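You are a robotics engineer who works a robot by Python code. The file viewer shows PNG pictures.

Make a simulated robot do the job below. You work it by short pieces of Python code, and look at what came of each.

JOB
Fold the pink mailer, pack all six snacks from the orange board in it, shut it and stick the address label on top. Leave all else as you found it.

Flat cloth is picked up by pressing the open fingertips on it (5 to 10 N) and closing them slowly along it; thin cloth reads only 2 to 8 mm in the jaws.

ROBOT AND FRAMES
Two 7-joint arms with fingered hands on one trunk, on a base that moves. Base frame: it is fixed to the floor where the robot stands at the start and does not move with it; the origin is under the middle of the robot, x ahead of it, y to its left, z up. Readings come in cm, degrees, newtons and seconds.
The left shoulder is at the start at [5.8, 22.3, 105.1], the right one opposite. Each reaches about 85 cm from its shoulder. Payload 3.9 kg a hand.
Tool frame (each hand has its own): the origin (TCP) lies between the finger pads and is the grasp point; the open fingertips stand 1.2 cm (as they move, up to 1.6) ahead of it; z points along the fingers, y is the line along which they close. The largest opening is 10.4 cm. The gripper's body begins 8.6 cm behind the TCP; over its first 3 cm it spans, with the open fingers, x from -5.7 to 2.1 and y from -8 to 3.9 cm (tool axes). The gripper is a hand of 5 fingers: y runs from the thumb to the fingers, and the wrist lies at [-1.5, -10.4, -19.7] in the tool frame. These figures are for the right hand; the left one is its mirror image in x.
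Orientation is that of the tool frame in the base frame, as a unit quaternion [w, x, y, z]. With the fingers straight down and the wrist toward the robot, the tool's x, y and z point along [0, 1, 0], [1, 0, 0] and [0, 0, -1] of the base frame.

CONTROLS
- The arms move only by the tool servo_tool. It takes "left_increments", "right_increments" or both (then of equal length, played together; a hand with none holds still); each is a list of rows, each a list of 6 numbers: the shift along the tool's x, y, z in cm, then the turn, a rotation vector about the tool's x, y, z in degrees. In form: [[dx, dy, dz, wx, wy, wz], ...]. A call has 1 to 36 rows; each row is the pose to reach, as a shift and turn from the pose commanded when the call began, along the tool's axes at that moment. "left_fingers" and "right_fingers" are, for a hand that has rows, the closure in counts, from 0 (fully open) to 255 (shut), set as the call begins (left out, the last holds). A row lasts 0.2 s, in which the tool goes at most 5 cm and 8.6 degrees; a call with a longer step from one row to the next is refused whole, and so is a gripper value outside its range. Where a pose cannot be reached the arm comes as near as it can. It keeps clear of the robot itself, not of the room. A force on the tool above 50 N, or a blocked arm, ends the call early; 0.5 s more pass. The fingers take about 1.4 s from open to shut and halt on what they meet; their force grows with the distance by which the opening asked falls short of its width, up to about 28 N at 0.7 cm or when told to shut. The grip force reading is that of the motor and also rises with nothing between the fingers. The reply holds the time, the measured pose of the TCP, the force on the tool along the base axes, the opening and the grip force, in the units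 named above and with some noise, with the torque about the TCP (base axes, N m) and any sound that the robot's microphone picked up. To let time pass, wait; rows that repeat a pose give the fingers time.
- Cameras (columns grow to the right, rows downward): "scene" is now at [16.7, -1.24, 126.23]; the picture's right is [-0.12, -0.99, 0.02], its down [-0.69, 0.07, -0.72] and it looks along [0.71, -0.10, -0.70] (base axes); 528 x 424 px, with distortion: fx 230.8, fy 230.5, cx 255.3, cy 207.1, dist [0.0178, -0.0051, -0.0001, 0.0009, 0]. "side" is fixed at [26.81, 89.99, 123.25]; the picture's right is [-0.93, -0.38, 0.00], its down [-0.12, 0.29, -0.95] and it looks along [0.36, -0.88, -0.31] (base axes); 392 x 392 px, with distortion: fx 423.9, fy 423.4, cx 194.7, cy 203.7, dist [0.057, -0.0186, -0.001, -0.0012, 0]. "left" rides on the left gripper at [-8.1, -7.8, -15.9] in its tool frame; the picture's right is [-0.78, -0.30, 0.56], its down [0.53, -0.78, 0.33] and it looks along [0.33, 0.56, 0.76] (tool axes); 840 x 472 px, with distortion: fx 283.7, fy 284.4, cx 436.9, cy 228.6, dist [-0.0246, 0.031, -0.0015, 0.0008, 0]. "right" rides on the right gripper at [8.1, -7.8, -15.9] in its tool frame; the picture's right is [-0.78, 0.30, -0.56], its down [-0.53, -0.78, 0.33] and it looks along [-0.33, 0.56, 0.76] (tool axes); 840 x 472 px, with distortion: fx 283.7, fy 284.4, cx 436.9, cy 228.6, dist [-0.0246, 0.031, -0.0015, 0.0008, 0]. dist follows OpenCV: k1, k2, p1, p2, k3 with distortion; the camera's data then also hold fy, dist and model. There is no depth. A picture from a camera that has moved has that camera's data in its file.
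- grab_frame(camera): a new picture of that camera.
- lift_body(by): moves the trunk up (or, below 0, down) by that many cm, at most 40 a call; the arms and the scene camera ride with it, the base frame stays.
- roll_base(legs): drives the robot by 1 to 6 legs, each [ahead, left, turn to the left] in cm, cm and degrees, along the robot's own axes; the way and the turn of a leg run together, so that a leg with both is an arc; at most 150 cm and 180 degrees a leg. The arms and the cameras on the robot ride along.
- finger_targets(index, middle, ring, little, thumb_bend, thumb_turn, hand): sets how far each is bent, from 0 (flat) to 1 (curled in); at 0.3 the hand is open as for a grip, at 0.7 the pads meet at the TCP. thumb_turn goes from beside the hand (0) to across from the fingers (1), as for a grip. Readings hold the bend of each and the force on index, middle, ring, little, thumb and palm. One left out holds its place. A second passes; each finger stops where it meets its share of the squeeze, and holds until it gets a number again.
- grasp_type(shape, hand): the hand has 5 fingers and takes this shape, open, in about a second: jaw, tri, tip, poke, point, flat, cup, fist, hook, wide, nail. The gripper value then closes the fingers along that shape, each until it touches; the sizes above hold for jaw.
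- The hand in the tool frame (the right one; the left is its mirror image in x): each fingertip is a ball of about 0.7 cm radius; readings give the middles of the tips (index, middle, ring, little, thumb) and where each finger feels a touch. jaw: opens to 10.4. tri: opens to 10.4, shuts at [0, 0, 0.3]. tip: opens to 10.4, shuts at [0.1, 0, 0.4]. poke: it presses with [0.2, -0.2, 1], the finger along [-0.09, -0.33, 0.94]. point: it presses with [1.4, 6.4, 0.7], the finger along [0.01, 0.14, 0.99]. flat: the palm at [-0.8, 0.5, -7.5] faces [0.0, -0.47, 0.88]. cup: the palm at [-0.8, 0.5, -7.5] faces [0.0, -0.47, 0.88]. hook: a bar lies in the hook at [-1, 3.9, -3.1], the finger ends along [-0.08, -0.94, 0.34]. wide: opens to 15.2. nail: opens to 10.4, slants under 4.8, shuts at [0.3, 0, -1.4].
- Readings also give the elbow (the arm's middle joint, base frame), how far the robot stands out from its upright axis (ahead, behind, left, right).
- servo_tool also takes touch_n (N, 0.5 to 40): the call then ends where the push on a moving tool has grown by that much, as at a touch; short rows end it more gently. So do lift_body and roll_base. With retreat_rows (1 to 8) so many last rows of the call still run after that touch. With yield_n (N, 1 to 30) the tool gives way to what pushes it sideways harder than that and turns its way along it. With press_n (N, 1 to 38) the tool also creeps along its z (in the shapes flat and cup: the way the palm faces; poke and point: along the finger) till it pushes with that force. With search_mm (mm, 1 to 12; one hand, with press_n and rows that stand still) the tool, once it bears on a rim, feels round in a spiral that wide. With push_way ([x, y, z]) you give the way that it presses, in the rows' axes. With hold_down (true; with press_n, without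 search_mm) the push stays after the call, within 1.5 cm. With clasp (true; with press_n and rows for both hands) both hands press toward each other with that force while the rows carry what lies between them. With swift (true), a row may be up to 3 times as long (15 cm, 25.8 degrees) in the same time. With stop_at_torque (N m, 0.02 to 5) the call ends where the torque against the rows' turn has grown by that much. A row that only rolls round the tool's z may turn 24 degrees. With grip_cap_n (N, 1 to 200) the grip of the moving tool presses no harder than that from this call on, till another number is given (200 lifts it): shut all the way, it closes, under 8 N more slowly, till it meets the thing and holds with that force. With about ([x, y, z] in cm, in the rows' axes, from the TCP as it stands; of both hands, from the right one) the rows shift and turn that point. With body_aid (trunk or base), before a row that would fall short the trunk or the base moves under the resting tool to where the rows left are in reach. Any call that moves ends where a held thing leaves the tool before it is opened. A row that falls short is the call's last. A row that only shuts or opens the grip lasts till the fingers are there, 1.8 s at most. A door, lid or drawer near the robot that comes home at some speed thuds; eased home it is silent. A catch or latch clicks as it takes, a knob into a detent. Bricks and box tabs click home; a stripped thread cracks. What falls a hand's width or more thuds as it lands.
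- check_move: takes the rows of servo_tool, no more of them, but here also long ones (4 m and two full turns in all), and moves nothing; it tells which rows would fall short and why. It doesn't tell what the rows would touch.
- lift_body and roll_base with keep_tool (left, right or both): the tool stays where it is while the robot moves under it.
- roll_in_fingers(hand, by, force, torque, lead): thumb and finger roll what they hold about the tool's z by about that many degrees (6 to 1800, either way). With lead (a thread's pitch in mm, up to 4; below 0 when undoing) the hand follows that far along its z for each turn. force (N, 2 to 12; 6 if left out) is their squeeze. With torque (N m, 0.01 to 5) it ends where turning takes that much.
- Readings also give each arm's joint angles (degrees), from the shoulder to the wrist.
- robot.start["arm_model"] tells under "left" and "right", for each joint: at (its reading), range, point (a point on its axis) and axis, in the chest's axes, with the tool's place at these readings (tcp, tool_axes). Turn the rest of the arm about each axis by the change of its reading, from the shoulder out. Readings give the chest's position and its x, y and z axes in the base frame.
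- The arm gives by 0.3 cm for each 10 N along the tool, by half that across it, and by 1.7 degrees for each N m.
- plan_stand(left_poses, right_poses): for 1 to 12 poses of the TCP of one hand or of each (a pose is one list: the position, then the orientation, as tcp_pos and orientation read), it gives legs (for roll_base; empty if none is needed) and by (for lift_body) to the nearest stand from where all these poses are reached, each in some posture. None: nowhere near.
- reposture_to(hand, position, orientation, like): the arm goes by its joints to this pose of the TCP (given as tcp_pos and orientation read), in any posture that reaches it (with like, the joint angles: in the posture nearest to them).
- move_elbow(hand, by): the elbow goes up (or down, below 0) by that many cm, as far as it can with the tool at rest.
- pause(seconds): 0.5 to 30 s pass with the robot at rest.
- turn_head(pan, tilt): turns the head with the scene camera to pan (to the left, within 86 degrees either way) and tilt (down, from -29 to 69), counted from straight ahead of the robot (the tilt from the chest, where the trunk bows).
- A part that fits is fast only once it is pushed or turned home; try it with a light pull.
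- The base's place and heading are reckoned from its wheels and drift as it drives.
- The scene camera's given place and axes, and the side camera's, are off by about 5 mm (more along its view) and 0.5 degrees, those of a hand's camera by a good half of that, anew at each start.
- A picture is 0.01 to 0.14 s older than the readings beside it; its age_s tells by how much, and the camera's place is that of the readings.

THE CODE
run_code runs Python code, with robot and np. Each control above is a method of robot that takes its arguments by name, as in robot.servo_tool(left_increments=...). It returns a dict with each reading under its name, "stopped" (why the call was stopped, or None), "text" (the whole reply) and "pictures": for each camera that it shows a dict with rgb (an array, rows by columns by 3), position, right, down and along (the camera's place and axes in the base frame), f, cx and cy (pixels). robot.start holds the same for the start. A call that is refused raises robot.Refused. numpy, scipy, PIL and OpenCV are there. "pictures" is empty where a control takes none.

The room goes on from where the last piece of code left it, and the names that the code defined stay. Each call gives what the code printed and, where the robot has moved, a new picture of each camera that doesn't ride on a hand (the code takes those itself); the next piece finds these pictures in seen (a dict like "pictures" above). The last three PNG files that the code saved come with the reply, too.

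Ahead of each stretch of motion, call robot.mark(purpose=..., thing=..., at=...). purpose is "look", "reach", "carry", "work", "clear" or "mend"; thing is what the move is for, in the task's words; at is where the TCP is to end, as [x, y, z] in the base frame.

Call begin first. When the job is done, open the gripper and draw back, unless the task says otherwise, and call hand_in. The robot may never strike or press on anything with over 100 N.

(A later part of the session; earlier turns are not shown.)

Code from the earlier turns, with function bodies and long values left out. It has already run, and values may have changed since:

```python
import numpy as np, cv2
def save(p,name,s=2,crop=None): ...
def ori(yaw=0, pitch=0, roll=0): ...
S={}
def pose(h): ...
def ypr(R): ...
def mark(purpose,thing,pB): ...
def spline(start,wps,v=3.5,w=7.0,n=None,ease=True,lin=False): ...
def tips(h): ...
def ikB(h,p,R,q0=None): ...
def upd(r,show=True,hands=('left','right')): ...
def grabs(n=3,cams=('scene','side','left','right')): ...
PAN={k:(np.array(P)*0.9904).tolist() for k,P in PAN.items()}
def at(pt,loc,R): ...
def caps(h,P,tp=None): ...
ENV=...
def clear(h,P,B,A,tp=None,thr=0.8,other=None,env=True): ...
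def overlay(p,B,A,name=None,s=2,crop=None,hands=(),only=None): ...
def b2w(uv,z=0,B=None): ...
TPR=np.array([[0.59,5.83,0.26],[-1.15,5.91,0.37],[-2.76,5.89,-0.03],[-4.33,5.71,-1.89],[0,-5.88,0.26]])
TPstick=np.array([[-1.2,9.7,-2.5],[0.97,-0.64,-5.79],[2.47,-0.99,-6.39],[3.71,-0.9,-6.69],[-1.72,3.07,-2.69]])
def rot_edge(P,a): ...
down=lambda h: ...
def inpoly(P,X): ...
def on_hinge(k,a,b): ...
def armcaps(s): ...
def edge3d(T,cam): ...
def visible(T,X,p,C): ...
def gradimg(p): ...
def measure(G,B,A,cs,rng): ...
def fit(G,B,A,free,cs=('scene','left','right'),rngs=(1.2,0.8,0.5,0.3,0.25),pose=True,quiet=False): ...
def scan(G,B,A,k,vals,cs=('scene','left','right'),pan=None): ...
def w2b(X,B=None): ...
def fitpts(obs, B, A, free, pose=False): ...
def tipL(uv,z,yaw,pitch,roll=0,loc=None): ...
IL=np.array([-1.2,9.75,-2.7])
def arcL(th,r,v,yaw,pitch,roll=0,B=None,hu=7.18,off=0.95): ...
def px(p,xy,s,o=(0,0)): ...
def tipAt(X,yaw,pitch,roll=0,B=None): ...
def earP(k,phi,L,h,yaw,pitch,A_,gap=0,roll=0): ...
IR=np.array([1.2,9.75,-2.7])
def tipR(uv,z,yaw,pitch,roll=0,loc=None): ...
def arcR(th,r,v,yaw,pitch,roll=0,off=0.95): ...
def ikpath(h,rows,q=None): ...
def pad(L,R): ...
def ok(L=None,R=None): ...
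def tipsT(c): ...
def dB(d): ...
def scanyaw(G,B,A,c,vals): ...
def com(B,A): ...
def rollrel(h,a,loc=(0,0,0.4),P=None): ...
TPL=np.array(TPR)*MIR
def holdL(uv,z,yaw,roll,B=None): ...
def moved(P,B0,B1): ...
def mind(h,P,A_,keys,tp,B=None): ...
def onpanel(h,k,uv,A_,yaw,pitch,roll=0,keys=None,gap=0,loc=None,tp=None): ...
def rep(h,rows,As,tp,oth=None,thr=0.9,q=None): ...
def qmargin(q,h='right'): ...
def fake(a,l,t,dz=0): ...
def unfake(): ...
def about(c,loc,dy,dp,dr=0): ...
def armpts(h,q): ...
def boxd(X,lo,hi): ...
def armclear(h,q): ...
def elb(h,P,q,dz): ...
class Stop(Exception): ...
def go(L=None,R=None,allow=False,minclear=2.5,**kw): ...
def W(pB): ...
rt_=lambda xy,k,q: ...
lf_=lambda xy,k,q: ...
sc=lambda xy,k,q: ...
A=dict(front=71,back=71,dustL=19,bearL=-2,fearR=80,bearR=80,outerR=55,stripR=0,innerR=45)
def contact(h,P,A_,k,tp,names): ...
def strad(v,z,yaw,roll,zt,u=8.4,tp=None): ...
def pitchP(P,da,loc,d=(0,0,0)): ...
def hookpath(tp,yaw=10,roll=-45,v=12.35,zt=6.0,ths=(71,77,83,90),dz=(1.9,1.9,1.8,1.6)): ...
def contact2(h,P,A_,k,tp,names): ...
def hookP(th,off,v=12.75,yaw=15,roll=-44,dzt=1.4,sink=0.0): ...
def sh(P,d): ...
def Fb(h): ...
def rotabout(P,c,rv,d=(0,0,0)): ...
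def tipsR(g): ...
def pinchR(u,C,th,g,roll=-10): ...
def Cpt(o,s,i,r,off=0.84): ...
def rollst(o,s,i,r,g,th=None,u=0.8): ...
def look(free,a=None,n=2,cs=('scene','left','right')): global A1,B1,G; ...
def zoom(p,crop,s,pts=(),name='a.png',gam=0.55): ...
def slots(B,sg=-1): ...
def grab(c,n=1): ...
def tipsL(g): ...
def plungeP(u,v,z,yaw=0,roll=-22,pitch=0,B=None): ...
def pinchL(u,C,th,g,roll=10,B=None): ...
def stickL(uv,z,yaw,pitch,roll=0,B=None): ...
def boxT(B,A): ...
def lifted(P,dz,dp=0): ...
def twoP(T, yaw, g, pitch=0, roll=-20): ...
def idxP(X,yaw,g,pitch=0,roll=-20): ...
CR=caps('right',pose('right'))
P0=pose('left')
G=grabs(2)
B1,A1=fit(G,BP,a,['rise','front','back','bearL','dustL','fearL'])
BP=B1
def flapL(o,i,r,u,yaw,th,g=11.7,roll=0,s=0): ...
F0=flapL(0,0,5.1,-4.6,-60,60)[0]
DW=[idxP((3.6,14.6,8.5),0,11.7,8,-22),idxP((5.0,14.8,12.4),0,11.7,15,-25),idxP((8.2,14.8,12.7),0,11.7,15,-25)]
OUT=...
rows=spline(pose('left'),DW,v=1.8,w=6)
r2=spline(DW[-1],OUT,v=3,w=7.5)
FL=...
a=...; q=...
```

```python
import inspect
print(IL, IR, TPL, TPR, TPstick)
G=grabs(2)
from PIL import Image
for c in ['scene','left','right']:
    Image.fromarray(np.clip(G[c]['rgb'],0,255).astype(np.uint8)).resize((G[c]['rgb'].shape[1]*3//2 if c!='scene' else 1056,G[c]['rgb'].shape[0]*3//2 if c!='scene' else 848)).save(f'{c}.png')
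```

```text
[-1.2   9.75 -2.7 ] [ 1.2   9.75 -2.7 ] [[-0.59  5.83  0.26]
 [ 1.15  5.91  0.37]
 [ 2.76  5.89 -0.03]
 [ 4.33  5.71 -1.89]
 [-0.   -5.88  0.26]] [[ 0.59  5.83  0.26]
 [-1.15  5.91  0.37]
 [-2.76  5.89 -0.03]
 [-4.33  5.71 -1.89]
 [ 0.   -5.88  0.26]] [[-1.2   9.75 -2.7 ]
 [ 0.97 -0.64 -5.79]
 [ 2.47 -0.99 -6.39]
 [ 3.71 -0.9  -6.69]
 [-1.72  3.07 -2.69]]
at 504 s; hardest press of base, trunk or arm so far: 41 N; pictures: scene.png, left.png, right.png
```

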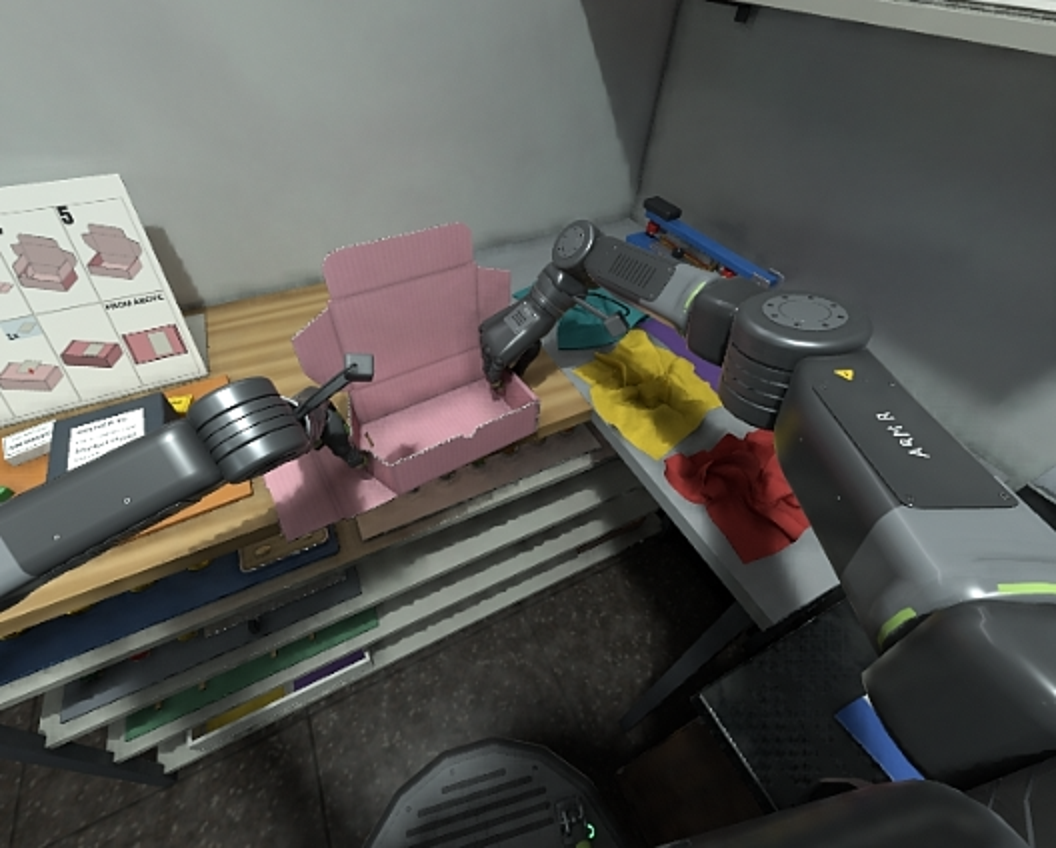

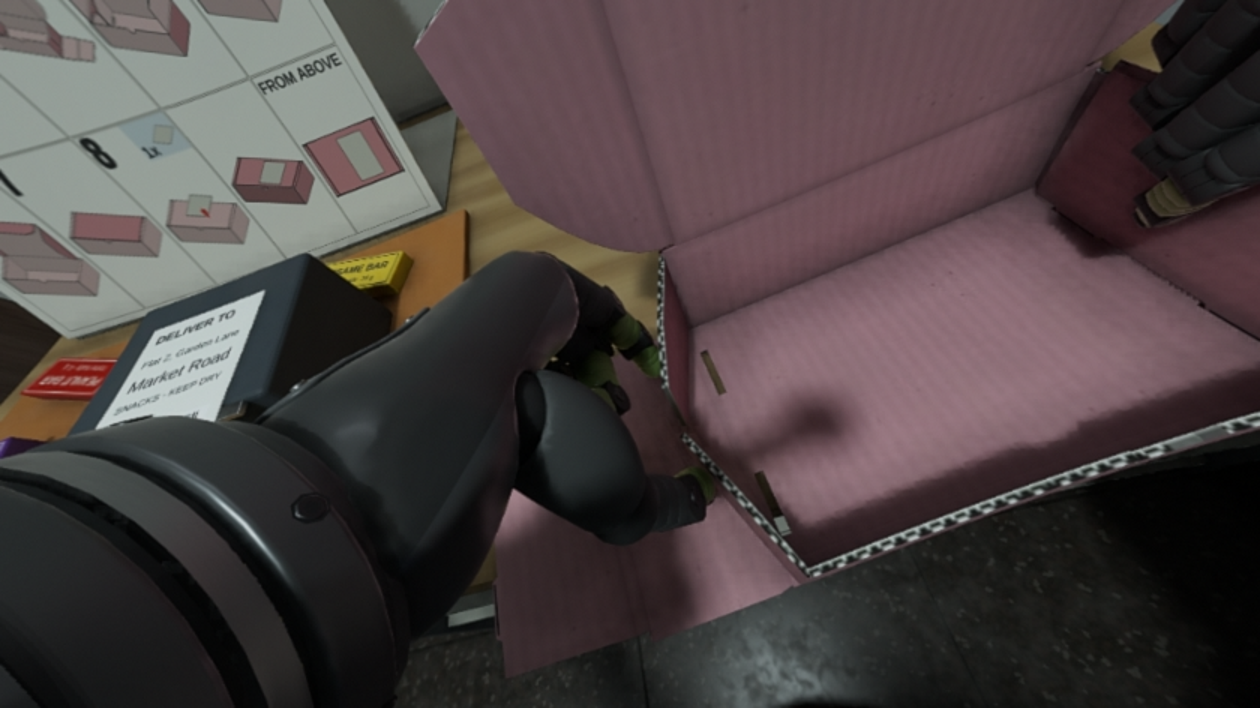

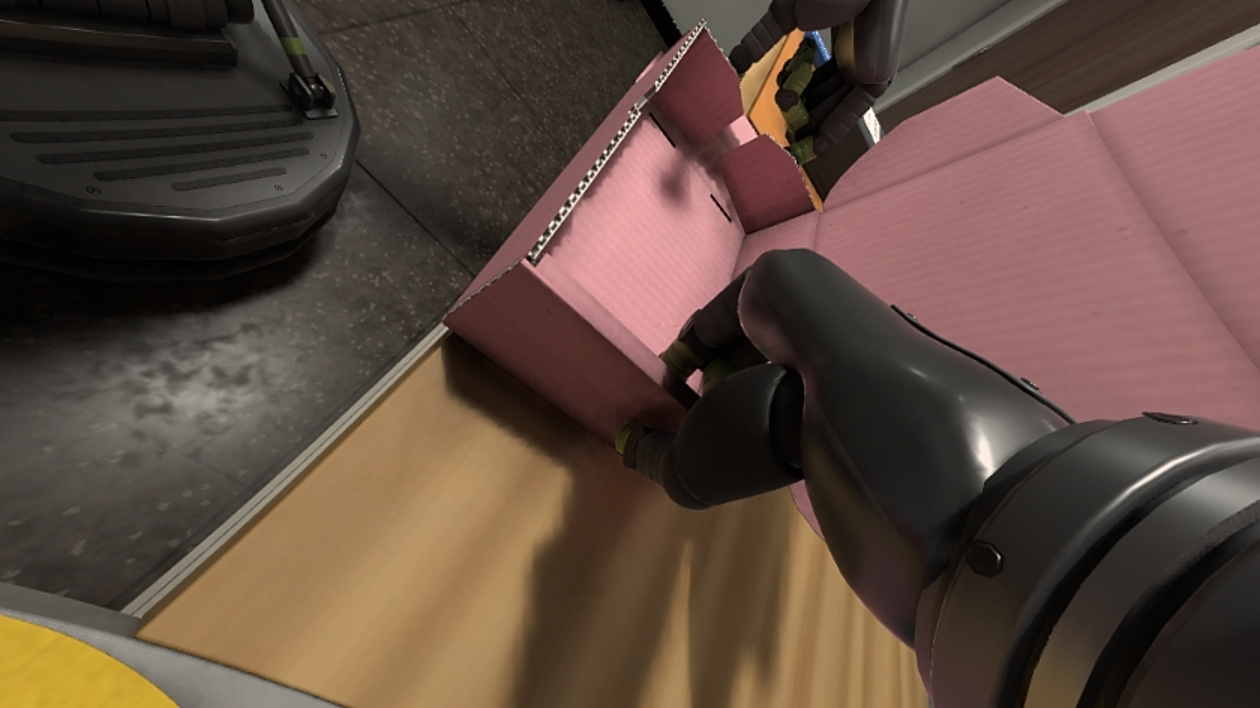

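```python
print({k:(v.min(0).round(1),v.max(0).round(1)) for k,v in ENV.items()}); print(PAN)
print(S['right_force'],S['right_finger forces'],S['left_joint angles'],S['right_joint angles'])
print(robot.start['arm_model']['left']['range'])
for P in DW: print(w2b(P[0]+P[1]@tipsL(11.7)[0]),ypr(P[1]))
for pit in (15,25,32):
  for yaw in (-55,-70):
    P=stickL((-5,22.8),-1.1,yaw,pit)
    q,ep,er,pts=ikB('left',*P)
    print(pit,yaw,np.round(q),round(ep,1),clear('left',P,BP,A,tp=TPstick,thr=1.5),armclear('left',q))
```

```text
{'table': (array([ 43.9, -59.5,  -3.2]), array([98. , 40. , -0.2])), 'grey': (array([ 10. , -90. ,  -3.2]), array([ 98. , -59.4,  -0.2])), 'disp': (array([50. , -2.6,  0. ]), array([65.5,  9.8,  8.6])), 'board': (array([49. , -9.5,  0. ]), array([75.5, 33. ,  0.5])), 'yellow': (array([ 33., -80.,   0.]), array([ 55. , -60. ,   2.5])), 'teal': (array([ 57., -87.,   0.]), array([ 82., -62.,   3.])), 'poster': (array([76.7, -5.5,  0. ]), array([91.7, 44.9, 26.6]))}
{'base': [[-7.1804, -11.29056], [-7.1804, 11.29056], [7.1804, 11.29056], [7.1804, -11.29056]], 'front': [[-7.1804, -11.023152], [-7.1804, 11.023152], [-13.627904, 11.023152], [-13.627904, 1.08944], [-12.92472, 0.8418399999999999], [-12.558271999999999, 0.29712], [-12.558271999999999, -0.29712], [-12.92472, -0.8418399999999999], [-13.627904, -1.08944], [-13.627904, -11.023152]], 'back': [[7.1804, -11.023152], [7.1804, 11.023152], [13.617999999999999, 11.023152], [13.617999999999999, -11.023152]], 'lid': [[13.617999999999999, -10.20112], [13.617999999999999, 10.20112], [27.434079999999998, 10.20112], [27.434079999999998, -10.20112]], 'tuck': [[27.434079999999998, -9.755439999999998], [27.434079999999998, 9.755439999999998], [31.6928, 9.50784], [32.78224, 9.01264], [33.27744, 7.9232], [33.27744, -7.9232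], [32.78224, -9.01264], [31.6928, -9.50784]], 'fearL': [[-7.457712, 10.99344], [-7.457712, 17.480559999999997], [-7.82416, 17.797487999999998], [-11.874896, 17.797487999999998], [-13.132703999999999, 15.351199999999999], [-13.449632, 10.99344]], 'fearR': [[-7.457712, -10.99344], [-7.457712, -17.480559999999997], [-7.82416, -17.797487999999998], [-11.874896, -17.797487999999998], [-13.132703999999999, -15.351199999999999], [-13.449632, -10.99344]], 'bearL': [[7.457712, 10.99344], [7.457712, 17.480559999999997], [7.82416, 17.797487999999998], [11.874896, 17.797487999999998], [13.132703999999999, 15.351199999999999], [13.449632, 10.99344]], 'bearR': [[7.457712, -10.99344], [7.457712, -17.480559999999997], [7.82416, -17.797487999999998], [11.874896, -17.797487999999998], [13.132703999999999, -15.351199999999999], [13.449632, -10.99344]], 'outerL': [[-7.259632, 11.29056], [7.259632, 11.29056], [7.259632, 17.827199999999998], [-7.259632, 17.827199999999998]], 'outerR': [[-7.259632, -11.29056], [7.259632, -11.29056], [7.259632, -17.827199999999998], [-7.259632, -17.827199999999998]], 'stripL': [[-6.873376, 17.827199999999998], [6.873376, 17.827199999999998], [6.853567999999999, 18.52048], [-6.853567999999999, 18.52048]], 'stripR': [[-6.873376, -17.827199999999998], [6.873376, -17.827199999999998], [6.853567999999999, -18.52048], [-6.853567999999999, -18.52048]], 'innerL': [[-6.853567999999999, 18.52048], [6.853567999999999, 18.52048], [6.536639999999999, 24.85904], [-6.536639999999999, 24.85904]], 'innerR': [[-6.853567999999999, -18.52048], [6.853567999999999, -18.52048], [6.536639999999999, -24.85904], [-6.536639999999999, -24.85904]], 'dustL': [[13.816079999999998, 10.20112], [14.16272, 11.488639999999998], [15.25216, 12.8752], [17.13392, 14.3608], [19.60992, 15.786976], [25.057119999999998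, 15.786976], [26.83984, 10.20112]], 'dustR': [[13.816079999999998, -10.20112], [14.16272, -11.488639999999998], [15.25216, -12.8752], [17.13392, -14.3608], [19.60992, -15.786976], [25.057119999999998, -15.786976], [26.83984, -10.20112]]}
[0.7, -0.7, 24.5] [11.4, 12.2, 0.0, 0.0, 17.7, 0.1] [65.1, 35.4, -72.1, 109.8, 32.4, -79.4, 95.4] [85.8, 21.9, -94.9, 38.1, 133.1, -75.8, -106.6]
[[-66.0, 170.0], [-23.0, 147.0], [-147.0, 147.0], [2.0, 144.0], [-164.0, 164.0], [-115.0, 115.0], [-172.0, 172.0]]
[ 3.6 14.6  8.5] [  6.9   8.  -22. ]
[ 5.  14.8 12.4] [  6.9  15.  -25. ]
[ 8.2 14.8 12.7] [  6.9  15.  -25. ]
15 -55 [ 49.  73. -87. 124.   6. -23.  60.] 0.0 {'innerL:index2': 0.19, 'innerL:index1': 0.52} (13.8, 'bench')
15 -70 [  85.   70. -125.  113.   53.   -1.   15.] 0.0 {'innerL:index2': 0.3, 'table:little1': 0.47, 'table:little2': 0.74, 'innerL:index1': 0.78, 'table:palm': 1.31} (9.4, 'bench')
25 -55 [ 30.  71. -74. 118. -33. -17.  91.] 0.0 {'innerL:index2': 0.7, 'innerL:index1': 1.05} (12.9, 'bench')
25 -70 [ 45.  71. -85. 108.   1.   7.  56.] 0.0 {'table:little1': 0.42, 'table:palm': 0.43, 'table:little2': 0.57, 'innerL:index2': 0.74, 'innerL:index1': 1.25, 'table:ring1': 1.5} (7.5, 'bench')
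32 -55 [ 16.  67. -60. 114. -66. -14. 117.] 0.0 {'innerL:index2': 0.99, 'innerL:index1': 1.43} (12.6, 'bench')
32 -70 [ 16.  64. -51. 103. -22.  15.  70.] 0.0 {'table:palm': 0.35, 'table:little1': 0.37, 'table:little2': 0.82, 'innerL:index2': 0.99, 'table:ring1': 1.46} (6.7, 'bench')
at 504 s; hardest press of base, trunk or arm so far: 41 N; pictures: none, as the robot has not moved
```

```python
rows=spline(pose('left'),DW,v=2.2)
tp=tipsL(11.7)
for P in rows: print(w2b(P[0]+P[1]@tp[0]),clear('left',P,BP,A,tp=tp,thr=0.5))
mark('work','dust flap of the pink mailer',DW[-1][0])
go(L=rows,lf=0)
look(['dustL','back','lid','front','rise','fearL','bearL'],dict(A,dustL=2))
overlay(G['left'],B1,A1,'a.png',s=1.5)
```

```text
[ 5.43 13.75  5.25] {}
[ 4.1  14.28  6.82] {}
[ 3.62 14.64  8.98] {}
[ 4.15 14.74 11.03] {}
[ 5.4  14.78 12.49] {'dustL:index2': 0.42}
[ 7.26 14.79 12.68] {'dustL:index2': -0.8, 'dustL:index1': 0.43}
[ 8.2 14.8 12.7] {'dustL:index2': -0.58, 'dustL:index1': -0.34}
t 505.6 stopped: None
   left_touch : [[-0.47, 6.33, 0.73], None, None, None, None]
   right_still pressing with : 26
   right_touch : [[0.2, 0.33, 0.12], [-0.8, 0.25, -3.24], None, None, [0.11, -0.52, 0.18]]
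   hardest press of base, trunk or arm so far : 41 N
   stops so far : 1
  left B [ 49.93 -22.01  11.59] ypr [  7.09  15.05 -25.13] F [-1.18 -0.25  0.8 ] gap 9.29 ff [1.2, 0.0, 0.1, 0.0, 0.0, 0.0] q [ 67.  37. -71. 117.  19. -85. 103.]
  right B [ 51.69 -47.29   3.32] ypr [ 97.83   2.13 -11.58] F [ 0.58 -2.48 25.  ] gap 1.21 ff [11.6, 12.0, 0.0, 0.1, 17.5, 0.0] q [  86.   22.  -95.   38.  133.  -76. -107.]
  elbow left [30.5  13.89 20.24] (15.7, 'disp')
fit [ 49.13 -36.5    6.87] {'dustL': -8.2, 'back': 85.6, 'lid': -0.2, 'front': 93.3, 'rise': 1.9, 'fearL': 71.2, 'bearL': 72.6} [('scene', 298, 298, 0.98), ('left', 197, 203, 0.91), ('right', 265, 270, 0.87)] med 0.23
L [[8.13, 14.82, 12.7], [-3.13, 13.41, 10.05]] [1.2, 0.0, 0.1, 0.0, 0.0, 0.0] [-1.2  -0.11  0.8 ]
R [[1.12, -10.28, 3.1], [0.82, -11.29, 9.33], [1.2, -12.06, 3.0]] [11.6, 12.0, 0.0, 0.1, 17.5, 0.0] [ 0.28 -2.53 25.  ] [[0.16, 0.73, 0.22], [-0.78, -0.04, -5.98], [-2.51, -0.46, -6.57], [-3.7, -0.65, -6.96], [0.13, -1.05, 0.26]]
at 507 s; hardest press of base, trunk or arm so far: 41 N; pictures: scene, side, a.png
```

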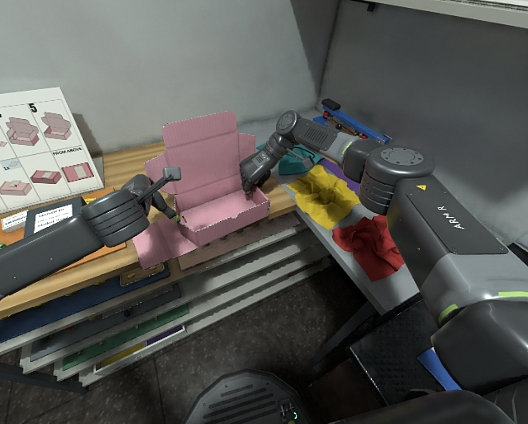

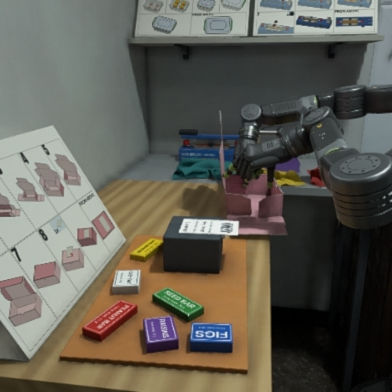

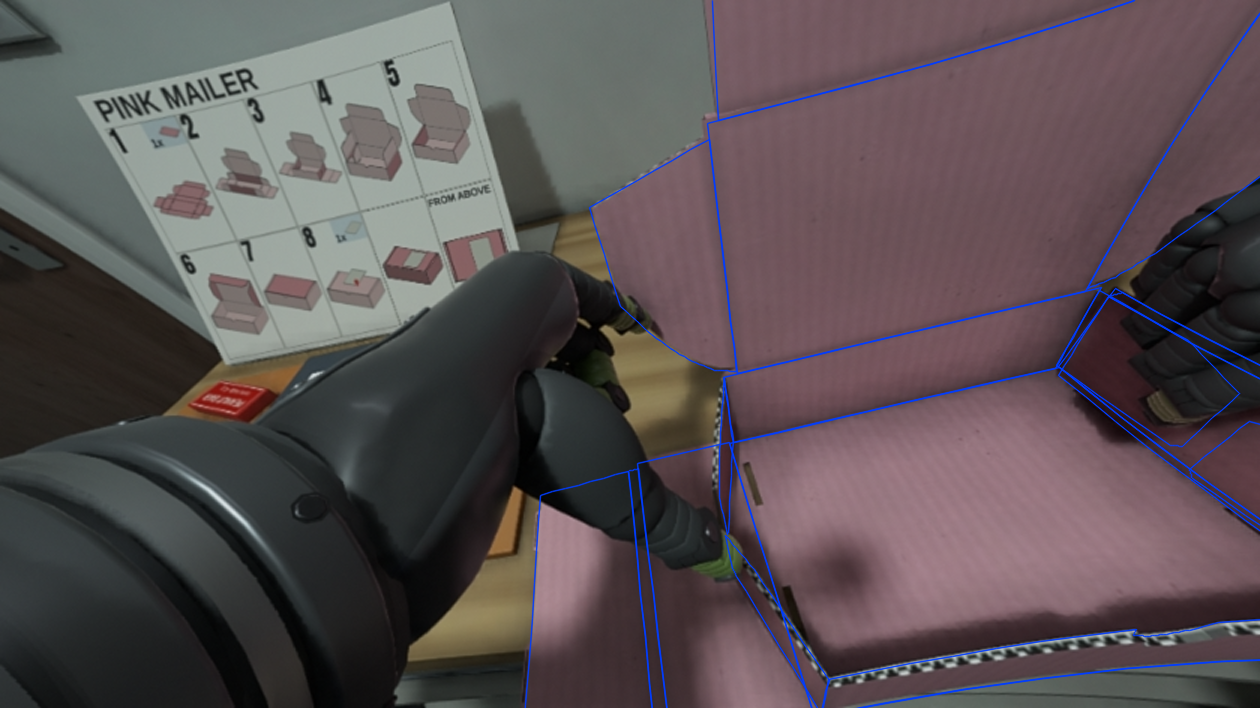

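```python
BP=B1; A=dict(A1,dustL=6,front=91.5)
PL0=stickL((-7.0,25.9),-1.3,-55,25); PL1=stickL((-5.0,22.9),-1.2,-55,25)
p,R=pose('left')
wl=[at(b2w((5.2,15.6),12.2),tipsL(11.7)[0],ori(BP[2]-4,15,-23)),
    at(b2w((-1.5,21.5),9.5),tipsL(11.7)[0],ori(BP[2]-25,18,-12)),
    (PL0[0]+dB((-0.5,0.5,6.0)),ori(BP[2]-48,23,-3)),PL0]
rowsL=spline(pose('left'),wl)
rep('left',rowsL,[A]*len(rowsL),tipsL(11.7),thr=2.0)
print(clear('left',PL0,BP,A,tp=TPstick,thr=2),clear('left',PL1,BP,A,tp=TPstick,thr=2))
PE=at(b2w((-1.1,2.8),0.95),TPR[4],ori(90+BP[2],12,0)); print(w2b(TPR@PE[1].T+PE[0]))
p,R=pose('right')
wr=[(p+[0,0,2.0],R),(p+[0,0,6.0]+dB((0,1.5)),ori(90+BP[2],4,-8)),(PE[0]+dB((0.3,-5,7.0)),ori(90+BP[2],10,-2)),(PE[0]+[0,0,5.5],PE[1])]
rowsR=[(p+[0,0,0.4],R),(p+[0,0,0.9],R)]+spline((p+[0,0,0.9],R),wr)
rep('right',rowsR,[A]*len(rowsR),tipsR(11.7),thr=1.5)
print(clear('right',PE,BP,A,tp=TPR,thr=1.5,other=caps('left',PL1,TPstick)),ikB('right',*PE)[0],len(rowsL),len(rowsR))
print(ok(rowsL,rowsR))
```

```text
[ 6.7  15.16 12.53] [ 66.  38. -72. 120.  19. -85. 102.] 0.0 {'dustL:index2': 0.15}
[ 4.07 16.08 11.94] [ 66.  42. -73. 126.  19. -84. 100.] 0.0 {}
[ 1.98 17.63 11.34] [ 65.  47. -74. 131.  19. -80.  96.] 0.0 {}
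[ 0.17 19.57 10.57] [ 63.  54. -76. 136.  18. -75.  92.] 0.0 {}
[-1.44 21.43  9.55] [ 62.  61. -78. 139.  17. -67.  87.] 0.0 {}
[-2.99 23.53  8.19] [ 58.  69. -80. 141.  12. -58.  85.] 0.0 {}
[-4.36 25.68  6.57] [ 54.  76. -82. 141.   5. -48.  84.] 0.0 {}
[-5.6  27.68  4.63] [ 49.  81. -83. 140.  -4. -38.  86.] 0.0 {}
[-6.7  29.18  2.18] [ 44.  84. -84. 136. -17. -29.  91.] 0.0 {}
[-7.31 29.3  -0.88] [ 40.  83. -85. 130. -33. -23.  99.] 0.0 {}
[-7.42 28.86 -4.03] [ 35.  79. -83. 124. -48. -19. 108.] 0.0 {}
[-7.34 28.48 -5.58] [ 32.  76. -81. 120. -55. -18. 113.] 0.0 {}
{'innerL:index2': 1.87} {'innerL:index2': 1.19, 'innerL:index1': 1.45, 'table:index2': 1.73}
[[-1.69 14.25  3.38]
 [ 0.05 14.36  3.29]
 [ 1.66 14.25  3.68]
 [ 3.23 13.69  5.46]
 [-1.1   2.8   0.95]]
[ 1.15 -5.17  3.74] [  85.   22.  -93.   38.  132.  -77. -106.] 0.0 {'stripR:middle2': 0.46, 'innerR:middle2': 0.53, 'outerR:middle2': 0.85, 'stripR:ring2': 0.98, 'innerR:ring2': 1.01, 'innerR:ring1': 1.48}
[ 1.15 -5.17  4.24] [  86.   22.  -92.   38.  131.  -77. -106.] 0.0 {'stripR:middle2': 0.94, 'innerR:middle2': 1.01, 'outerR:middle2': 1.33, 'stripR:ring2': 1.4, 'innerR:ring2': 1.43}
[ 1.16 -5.12  5.97] [  87.   23.  -91.   39.  130.  -79. -104.] 0.0 {}
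[ 1.21 -4.    9.3 ] [  89.   21.  -90.   38.  130.  -83. -100.] 0.0 {}
[ 0.82 -0.68  9.78] [ 89.  20. -88.  41. 130. -82. -95.] 0.0 {'stripR:thumb2': 1.07, 'outerR:thumb2': 1.15}
[0.2  2.68 9.95] [ 88.  21. -87.  47. 130. -80. -89.] 0.0 {}
[-0.4   6.04 10.1 ] [ 87.  20. -86.  52. 130. -77. -85.] 0.0 {}
[-0.84  9.42 10.25] [ 86.  19. -85.  54. 129. -75. -81.] 0.0 {}
[-1.05 12.69  9.53] [ 84.  16. -85.  55. 129. -73. -78.] 0.0 {}
[-1.1  14.26  8.95] [ 83.  15. -84.  55. 128. -72. -77.] 0.0 {}
{'fearL:index2': -0.53, 'base:thumb2': -0.4, 'bearL:little2': -0.39, 'fearL:index1': -0.23, 'bearL:ring2': -0.09, 'fearL:middle2': 0.13, 'table:thumb2': 0.27} [ 82.06  12.93 -93.75  51.09 135.84 -67.52 -85.46] 12 10
True
at 507 s; hardest press of base, trunk or arm so far: 41 N; pictures: scene, side
```

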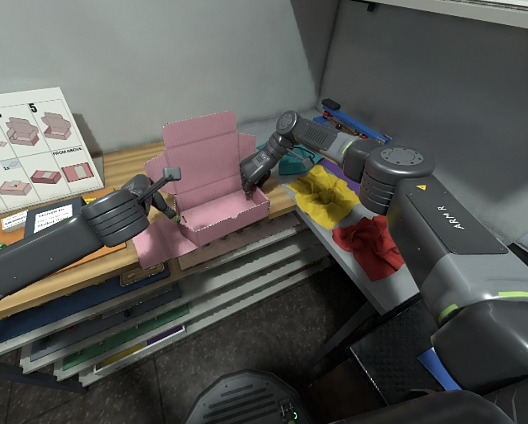

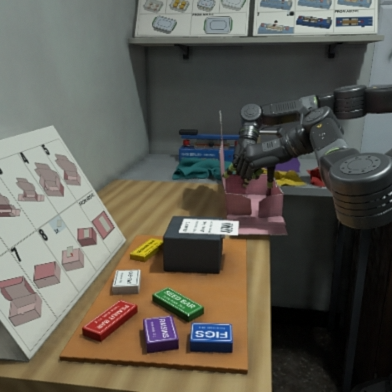

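```python
def stk(o,r,u,yaw,pit,roll=0,off=0.85):
    C=Cpt(o,0,0,r,off);return stickL((u,-C[0]),C[1],yaw,pit,roll)
def seqL(pit0,yaw0):
    PL0=stickL((-5.0-3.4*np.cos(np.radians(yaw0)),22.9-3.4*np.sin(np.radians(yaw0))),-1.6,yaw0,pit0)
    w=[wl[0],wl[1],(PL0[0]+dB((-0.5,0.5,6.0)),ori(BP[2]+yaw0+7,pit0-2,-3)),PL0,stickL((-5,22.9),-1.2,yaw0,pit0),
       stk(20,4.3,-4.5,yaw0-4,pit0-2),stk(45,4.0,-3.5,yaw0-8,pit0-5),stk(65,3.8,-2.5,yaw0-12,pit0-8),stk(88,3.6,-1.5,yaw0-15,pit0-10),
       stk(50,4.3,-1,-80,20,off=4),
       pinchL(0.8,Cpt(50,0,0,4.4),40,6.5),pinchL(0.8,Cpt(90,0,0,4.4),40,6.5),pinchL(0.8,Cpt(90,0,74,4.15),28,6.5),pinchL(0.8,Cpt(90,0,113,4.1),25,5.8),pinchL(0.8,Cpt(91,16,140,3.45),15,3.35),pinchL(0.8,(-9.8,3.9),3,2)]
    q=None;P0=pose('left')
    for P in w:
        rows=spline(P0,[P],ease=False);o=ikpath('left',rows,q);q=o[-1][0];P0=P
        print(np.round(q),round(o[-1][1],1),armclear('left',q),o[-1][3][3].round(0))
seqL(25,-55);print();seqL(14,-60)
```

```text
[ 66.  40. -72. 123.  19. -85. 102.] 0.0 (16.7, 'disp') [30. 16. 20.]
[ 62.  61. -78. 139.  17. -67.  87.] 0.0 (22.6, 'disp') [23. 26. 23.]
[ 40.  83. -84. 132. -27. -24.  95.] 0.0 (18.8, 'bench') [13. 32. 27.]
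[ 31.  76. -79. 120. -54. -18. 112.] 0.0 (15.0, 'bench') [14. 31. 23.]
[ 38.  71. -83. 118. -40. -18.  99.] 0.0 (12.9, 'bench') [16. 30. 22.]
[ 58.  76. -96. 122. -15. -13.  81.] 0.0 (13.4, 'bench') [17. 30. 26.]
[  91.   72. -120.  124.   18.  -13.   58.] 0.0 (14.4, 'disp') [20. 29. 30.]
[ 109.   63. -134.  121.   37.  -11.   49.] 0.0 (13.5, 'disp') [24. 26. 35.]
[ 115.   52. -137.  116.   46.   -8.   48.] 0.0 (12.7, 'disp') [27. 22. 38.]
[ 109.   61. -144.  102.   13.   20.   63.] 0.0 (5.9, 'disp') [24. 26. 35.]
[  90.   59. -116.   93.   16.   35.   48.] 0.0 (2.8, 'disp') [26. 24. 30.]
[  92.   51. -112.   94.   16.   26.   53.] 0.0 (5.2, 'disp') [29. 21. 30.]
[ 101.   40. -123.   94.   13.   14.   64.] 0.0 (8.2, 'disp') [32. 15. 34.]
[ 100.   37. -124.   92.   12.   12.   65.] 0.0 (7.5, 'disp') [33. 14. 34.]
[ 109.   29. -136.   93.   12.    9.   74.] 0.0 (10.0, 'disp') [33. 10. 39.]
[ 118.   17. -147.   92.   -1.    9.  100.] 0.0 (14.0, 'disp') [33.  4. 44.]

[ 66.  40. -72. 123.  19. -85. 102.] 0.0 (16.7, 'disp') [30. 16. 20.]
[ 62.  61. -78. 139.  17. -67.  87.] 0.0 (22.6, 'disp') [23. 26. 23.]
[ 58.  85. -90. 132.  31. -22.  44.] 0.0 (18.7, 'bench') [13. 33. 29.]
[ 50.  79. -90. 122.  15. -13.  49.] 0.0 (14.0, 'bench') [15. 31. 26.]
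[ 55.  74. -92. 121.  21. -17.  46.] 0.0 (12.5, 'bench') [17. 30. 25.]
[  78.   75. -107.  123.   51.  -18.   21.] 0.0 (14.2, 'disp') [18. 30. 28.]
[  90.   72. -108.  122.   73.  -27.    6.] 0.0 (14.2, 'disp') [20. 29. 30.]
[  94.   65. -105.  117.   84.  -34.   -1.] 0.0 (14.5, 'disp') [24. 27. 31.]
[  95.   56. -102.  111.   89.  -39.   -2.] 0.0 (14.7, 'disp') [27. 23. 32.]
[ 66.  70. -87. 102. 131. -28. -67.] 0.0 (5.9, 'disp') [20. 29. 26.]
[ 51.  59. -62.  93. 148. -38. -96.] 0.0 (2.8, 'disp') [22. 25. 20.]
[ 59.  51. -66.  94. 136. -31. -81.] 0.0 (5.2, 'disp') [26. 21. 20.]
[ 76.  45. -85.  94. 117. -25. -56.] 0.0 (8.2, 'disp') [30. 18. 24.]
[ 76.  42. -89.  92. 114. -23. -52.] 0.0 (7.5, 'disp') [30. 17. 24.]
[  86.   39. -100.   93.  102.  -25.  -34.] 0.0 (9.9, 'disp') [32. 15. 28.]
[  94.   34. -107.   92.   93.  -33.  -19.] 0.0 (13.5, 'disp') [33. 12. 32.]
at 507 s; hardest press of base, trunk or arm so far: 41 N; pictures: none, as the robot has not moved
```

```python
Y0,P0_=-57,15
PL0=stickL((-5.0-3.4*np.cos(np.radians(Y0)),22.9-3.4*np.sin(np.radians(Y0))),-1.7,Y0,P0_); PL1=stickL((-5,22.9),-1.5,Y0,P0_)
wl=[wl[0],at(b2w((-1.5,21.5),9.0),tipsL(11.7)[0],ori(BP[2]-25,15,-12)),(PL0[0]+dB((-0.3,0.2,6.0)),ori(BP[2]+Y0+7,P0_,-3)),PL0]
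rowsL=spline(pose('left'),wl)
print(min([min(list(clear('left',P,BP,A,tp=tipsL(11.7),thr=3).values())+[3]) for P in rowsL[1:]]),clear('left',PL0,BP,A,tp=TPstick,thr=2),clear('left',PL1,BP,A,tp=TPstick,thr=2))
PE=at(b2w((-1.1,3.6),0.95),TPR[4],ori(90+BP[2],11,0))
p,R=pose('right')
wr=[(p+[0,0,2.5],R),(p+[0,0,6.8]+dB((0,1.5)),ori(90+BP[2],4,-8)),(PE[0]+dB((0.3,-5,7.8)),ori(90+BP[2],9,-2)),(PE[0]+[0,0,5.5],PE[1])]
rowsR=[(p+[0,0,0.0],R),(p+[0,0,0.5],R)]+spline((p+[0,0,0.5],R),wr)
print([min(list(clear('right',P,BP,A,tp=tipsR(11.7),thr=3).values())+[3]) for P in rowsR])
mark('reach','left side flap and ears of the pink mailer',PL0[0])
go(L=rowsL,R=rowsR,rf=0,baseR=(p-[0,0,0.7],R),grip_cap_n=200)
look(['dustL','back','lid','front','fearL','bearL','outerR','stripR','innerR'],dict(A,rise=0))
overlay(G['right'],B1,A1,'a.png',s=1.5);save(G['scene'],'b.png',5,(120,100,300,280))
```

```text
2.96 {} {'innerL:index2': 0.98, 'innerL:index1': 1.07, 'table:index2': 1.75}
[0.08, 0.56, 2.12, 2.82, 2.61, 1.62, 3, 3, 3, 2.76, 2.77]
t 511.0 stopped: None
   hardest press of base, trunk or arm so far : 41 N
   stops so far : 1
  left B [34.72 -4.19 -6.9 ] ypr [-50.28  15.05   0.18] F [-0.43 -0.11  0.  ] gap 9.63 ff [0.1, 0.0, 0.1, 0.0, 0.0, 0.0] q [ 45.  79. -87. 124.  -0. -16.  64.]
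  right B [ 46.9  -27.26   7.23] ypr [97.05 10.95  0.68] F [0.6  0.38 0.3 ] gap 10.37 ff [0.0, 0.0, 0.0, 0.1, 0.0, 0.1] q [ 88.  14. -95.  56. 137. -68. -79.]
  elbow left [14.37 31.18 25.72] (14.8, 'bench')
  elbow right [ 23.54 -54.67  28.7 ] (19.2, 'bench')
fit [ 49.26 -36.6    7.27] {'dustL': -2.0, 'back': 87.2, 'lid': -2.0, 'front': 93.3, 'fearL': 71.1, 'bearL': 73.4, 'outerR': 90.5, 'stripR': 36.6, 'innerR': 138.7} [('scene', 298, 298, 0.98), ('left', 128, 128, 0.96), ('right', 127, 127, 0.98)] med 0.16
L [[-7.35, 29.2, -5.59], [-13.45, 38.7, -8.66]] [0.1, 0.0, 0.1, 0.0, 0.0, 0.0] [-0.44 -0.06  0.  ]
R [[-1.15, 15.25, 8.1], [-0.33, 8.27, 11.69], [-1.21, 3.72, 5.86]] [0.0, 0.0, 0.0, 0.1, 0.0, 0.1] [0.64 0.31 0.3 ] [[0.02, 5.75, 0.23], [-0.79, -0.42, -4.63], [-2.57, -0.7, -5.57], [-3.79, -0.76, -6.18], [0.01, -6.0, 0.24]]
at 515 s; hardest press of base, trunk or arm so far: 41 N; pictures: scene, side, a.png, b.png
```

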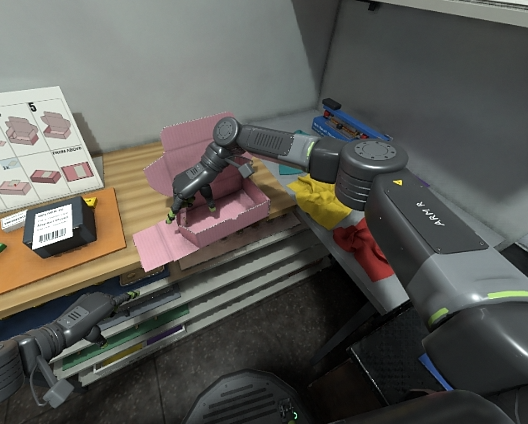

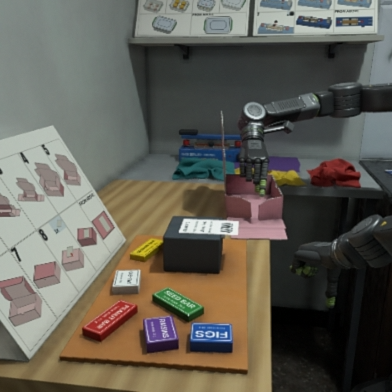

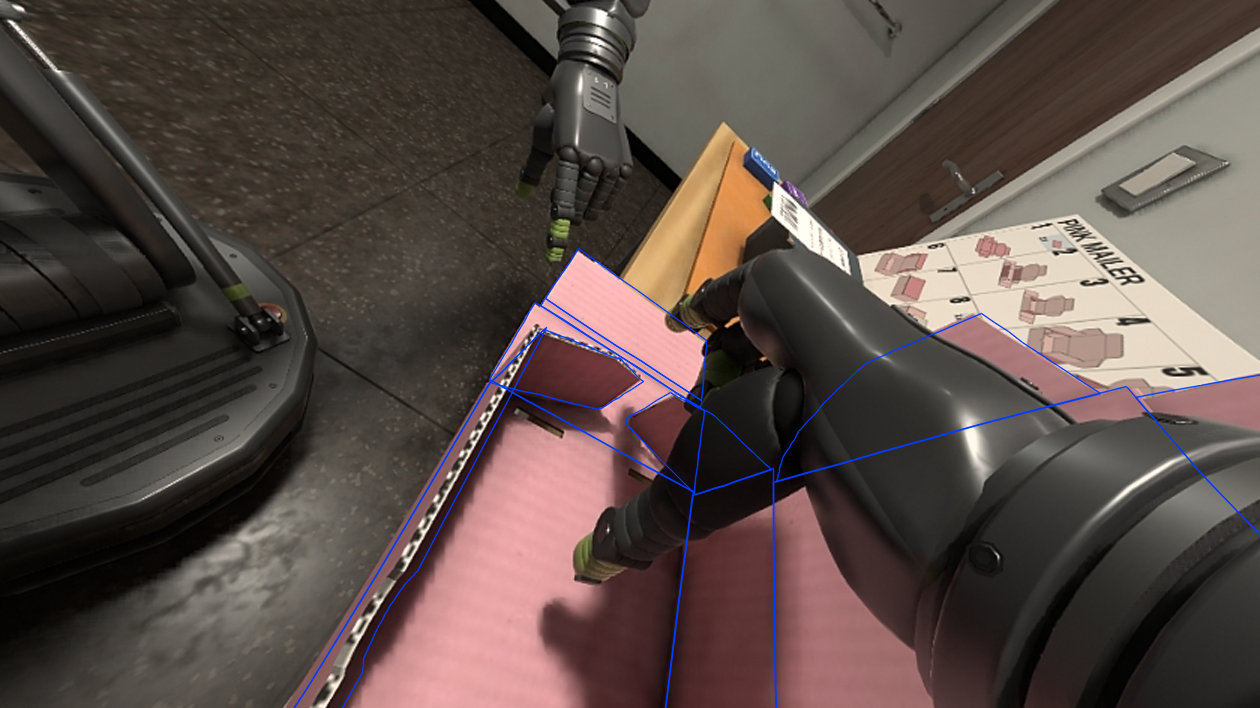

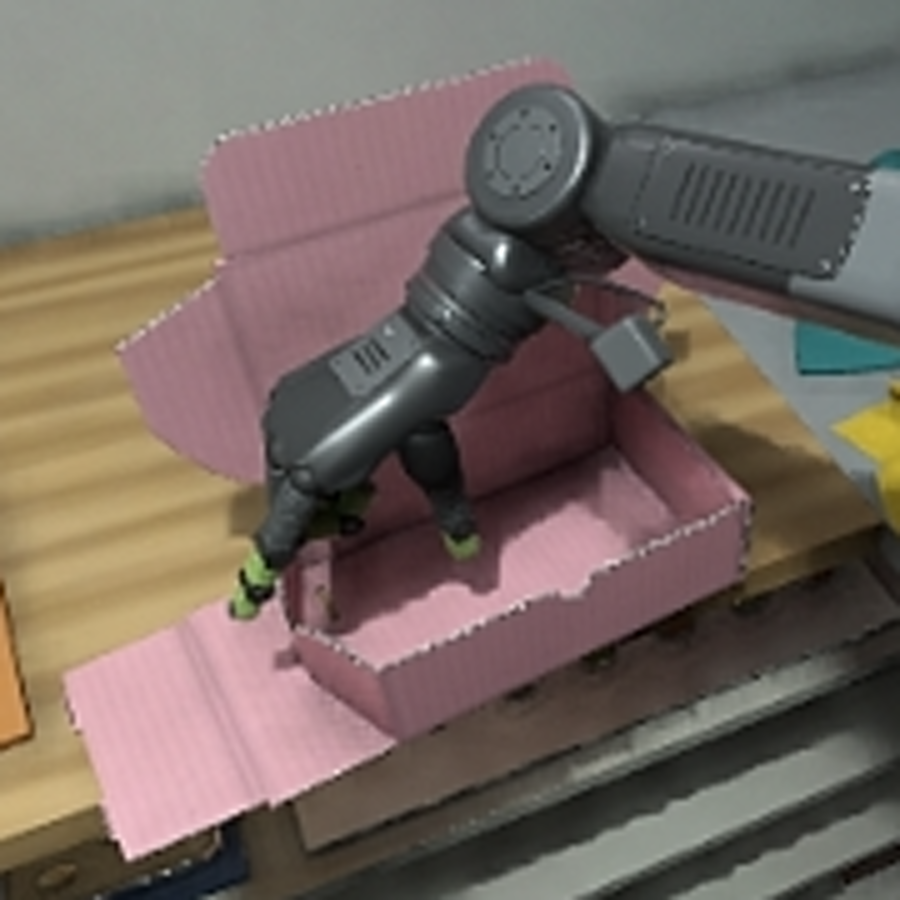

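```python
BP=B1; A=dict(A1,outerR=90,stripR=90,innerR=90,front=91.5)
upd(robot.finger_targets(hand='left',index=0,middle=1,ring=1,little=1,thumb_bend=0.98,thumb_turn=0.87),False)
upd(robot.grasp_type(shape='jaw',hand='right'))
print(S['left_fingertips'],S['right_fingertips'])
PE=at(b2w((-1.1,3.6),1.15),TPR[4],ori(90+BP[2],11,0))
print(clear('right',PE,BP,A,tp=S['right_fingertips'],thr=1.5), clear('left',pose('left'),BP,A,thr=3))
```

```text
t 519.4 stopped: None
   hardest press of base, trunk or arm so far : 41 N
   stops so far : 1
  left B [34.72 -4.19 -6.91] ypr [-50.29  15.     0.08] F [-0.61 -0.89  0.4 ] gap 4.29 ff [0.0, 0.0, 0.0, 0.1, 0.0, 0.1] q [ 45.  79. -87. 124.  -0. -16.  64.]
  right B [ 46.87 -27.29   7.21] ypr [97.05 10.95  0.68] F [ 0.98 -0.22  0.  ] gap 9.95 ff [0.1, 0.0, 0.0, 0.0, 0.1, 0.0] q [ 88.  14. -95.  56. 137. -68. -79.]
[[-1.05, 9.05, -1.7], [0.92, -0.72, -5.69], [2.53, -0.93, -6.32], [3.63, -0.89, -6.66], [-1.61, 3.4, -3.13]] [[0.6, 5.86, 0.33], [-1.11, 5.34, 0.46], [-2.8, 5.25, 0.21], [-4.27, 4.6, -1.43], [0.0, -5.86, 0.22]]
{'bearL:little2': -0.11, 'base:thumb2': 0.26, 'fearL:index2': 0.3, 'bearL:ring2': 0.46, 'fearL:middle2': 0.48, 'table:thumb2': 0.52, 'fearL:index1': 0.54} {'innerL:index2': 2.43}
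at 519 s; hardest press of base, trunk or arm so far: 41 N; pictures: scene, side
```

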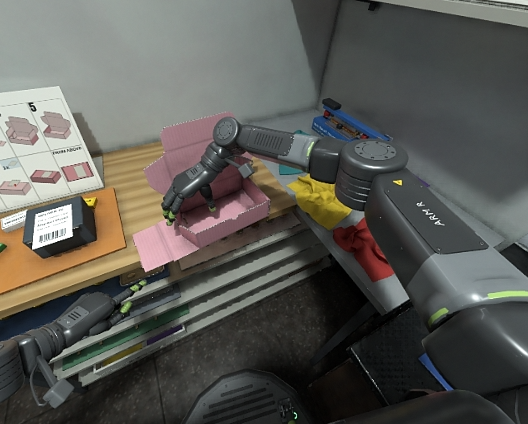

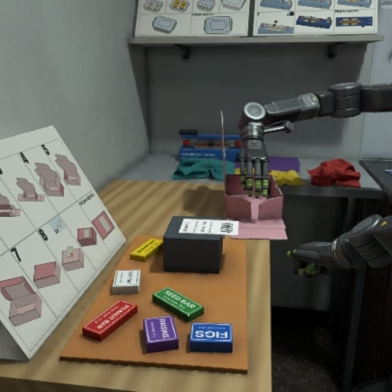

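```python
PE=at(b2w((-1.2,4.1),0.65),TPR[4],ori(90+BP[2],11,0))
p,R=pose('right')
rowsR=spline((p,R),[(PE[0]+[0,0,3.6],PE[1]),(PE[0]+[0,0,0.7],PE[1])],v=2.2)+[(PE[0]+[0,0,0.3],PE[1]),PE,PE]
PL1=stickL((-5,22.9),-1.3,Y0,P0_)
rowsL=spline(pose('left'),[PL1],n=5)
mark('reach','floor and left ears of the pink mailer',PE[0])
go(L=rowsL,R=rowsR)
look(['dustL','back','fearL','bearL','outerL'])
print(S['left_fingertips'])
```

```text
t 521.5 stopped: None
   right_touch : [None, None, None, None, [0.11, -6.37, 0.7]]
   hardest press of base, trunk or arm so far : 41 N
   stops so far : 1
  left B [36.68 -7.18 -6.49] ypr [-49.9   14.96  -0.08] F [ 0.09  0.39 -0.9 ] gap 4.71 ff [0.2, 0.0, 0.0, 0.1, 0.0, 0.0] q [ 51.  73. -90. 123.   8. -21.  59.]
  right B [ 46.93 -26.87   1.94] ypr [96.99 10.83  0.01] F [0.28 1.27 2.3 ] gap 10.11 ff [0.0, 0.0, 0.0, 0.0, 3.1, 0.0] q [ 83.  12. -96.  53. 137. -65. -84.]
  elbow left [16.98 29.93 24.03] (13.3, 'bench')
  elbow right [ 23.39 -53.88  26.09] (14.3, 'bench')
fit [ 49.8  -37.19   7.31] {'dustL': -2.2, 'back': 87.9, 'fearL': 70.9, 'bearL': 73.9, 'outerL': 1.6} [('scene', 254, 254, 0.99), ('left', 81, 81, 0.91), ('right', 112, 112, 0.94)] med 0.17
L [[-5.53, 23.45, -1.74], [-9.21, 28.49, -2.59]] [0.2, 0.0, 0.0, 0.1, 0.0, 0.0] [ 0.13  0.38 -0.9 ]
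R [[-2.1, 16.42, 2.72], [-0.33, 16.46, 2.64], [-1.55, 4.7, 0.65]] [0.0, 0.0, 0.0, 0.0, 3.1, 0.0] [0.44 1.22 2.3 ] [[0.6, 5.86, 0.33], [-1.17, 5.89, 0.41], [-2.7, 5.98, 0.09], [-4.12, 5.41, -1.72], [-0.02, -6.04, 0.16]]
[[-1.25, 9.64, -2.34], [0.92, -0.72, -5.69], [2.53, -0.93, -6.32], [3.63, -0.89, -6.66], [-1.61, 3.4, -3.13]]
at 521 s; hardest press of base, trunk or arm so far: 41 N; pictures: scene, side
```

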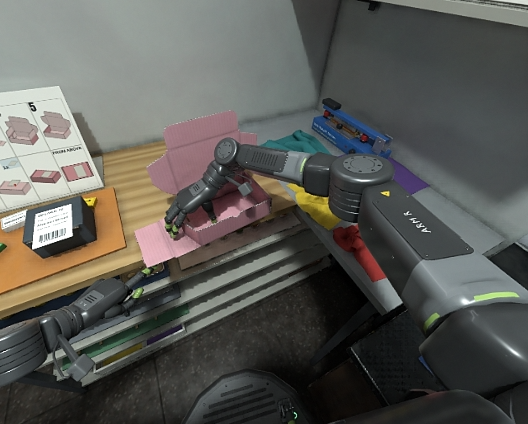

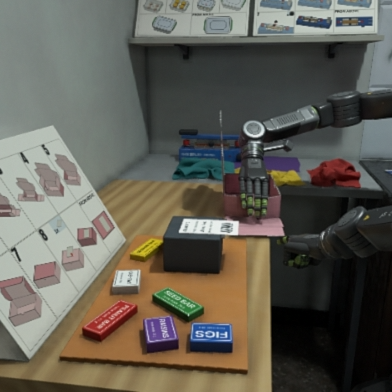

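```python
BP=B1; A=dict(A1)
p,R=pose('right')
mark('work','left ears of the pink mailer',p)
go(R=[(p-[0,0,0.25],R),(p-[0,0,0.5],R)])
upd(robot.finger_targets(hand='right',index=0.67,middle=0.66,ring=0.67,little=0.6))
look(['back','fearL','bearL','outerL'],dict(A,fearL=90,bearL=90))
overlay(G['right'],B1,A1,'a.png',s=1.5);overlay(G['left'],B1,A1,'b.png',s=1.5);save(G['scene'],'c.png',5,(120,100,300,280))
```

```text
t 522.0 stopped: None
   right_touch : [None, None, None, None, [0.32, -6.8, 0.6]]
   hardest press of base, trunk or arm so far : 41 N
   stops so far : 1
  left B [36.63 -7.24 -6.42] ypr [-49.89  15.01   0.02] F [ 0.2  -0.97 -0.5 ] gap 4.71 ff [0.1, 0.1, 0.0, 0.1, 0.0, 0.0] q [ 51.  73. -90. 123.   8. -21.  59.]
  right B [ 46.84 -26.91   1.99] ypr [97.09 10.47 -0.06] F [-0.25  1.18 10.7 ] gap 9.5 ff [0.0, 0.0, 0.0, 0.1, 11.0, 0.0] q [ 83.  12. -96.  53. 136. -65. -84.]
  elbow right [ 23.33 -53.64  25.86] (14.2, 'bench')
t 523.6 stopped: None
   left_mean force : [0.03, 0.01, -0.21]
   right_mean force : [0.12, 0.86, 10.2]
   right_touch : [[0.56, 0.51, 0.35], None, None, None, [0.33, -6.83, 0.65]]
   hardest press of base, trunk or arm so far : 41 N
   stops so far : 1
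  left B [36.63 -7.24 -6.42] ypr [-49.89  15.01   0.02] F [-0.43  0.81 -0.4 ] gap 4.71 ff [0.1, 0.0, 0.1, 0.1, 0.0, 0.1] q [ 51.  73. -90. 123.   8. -21.  59.]
  right B [ 46.85 -26.93   1.96] ypr [97.07 10.33 -0.15] F [-0.    1.84  9.4 ] gap 5.68 ff [0.4, 0.0, 0.3, 0.0, 10.4, 0.1] q [ 84.  12. -97.  53. 136. -65. -84.]
fit [ 49.82 -37.23   7.34] {'back': 88.2, 'fearL': 97.8, 'bearL': 77.6, 'outerL': 1.7} [('scene', 260, 260, 0.99), ('left', 99, 99, 0.99), ('right', 105, 107, 0.96)] med 0.15
L [[-5.59, 23.43, -1.66], [-9.27, 28.48, -2.52]] [0.1, 0.0, 0.1, 0.1, 0.0, 0.1] [-0.33  0.86 -0.4 ]
R [[-2.29, 11.75, 1.73], [-0.58, 12.03, 1.74], [-1.69, 4.56, 0.74]] [0.4, 0.0, 0.3, 0.0, 10.4, 0.1] [0.23 1.83 9.4 ] [[0.66, 1.09, 0.43], [-1.05, 1.38, 0.48], [-2.72, 1.34, 0.12], [-4.46, 3.06, -1.03], [0.03, -6.15, 0.12]]
at 524 s; hardest press of base, trunk or arm so far: 41 N; pictures: scene, side, a.png, b.png, c.png
```

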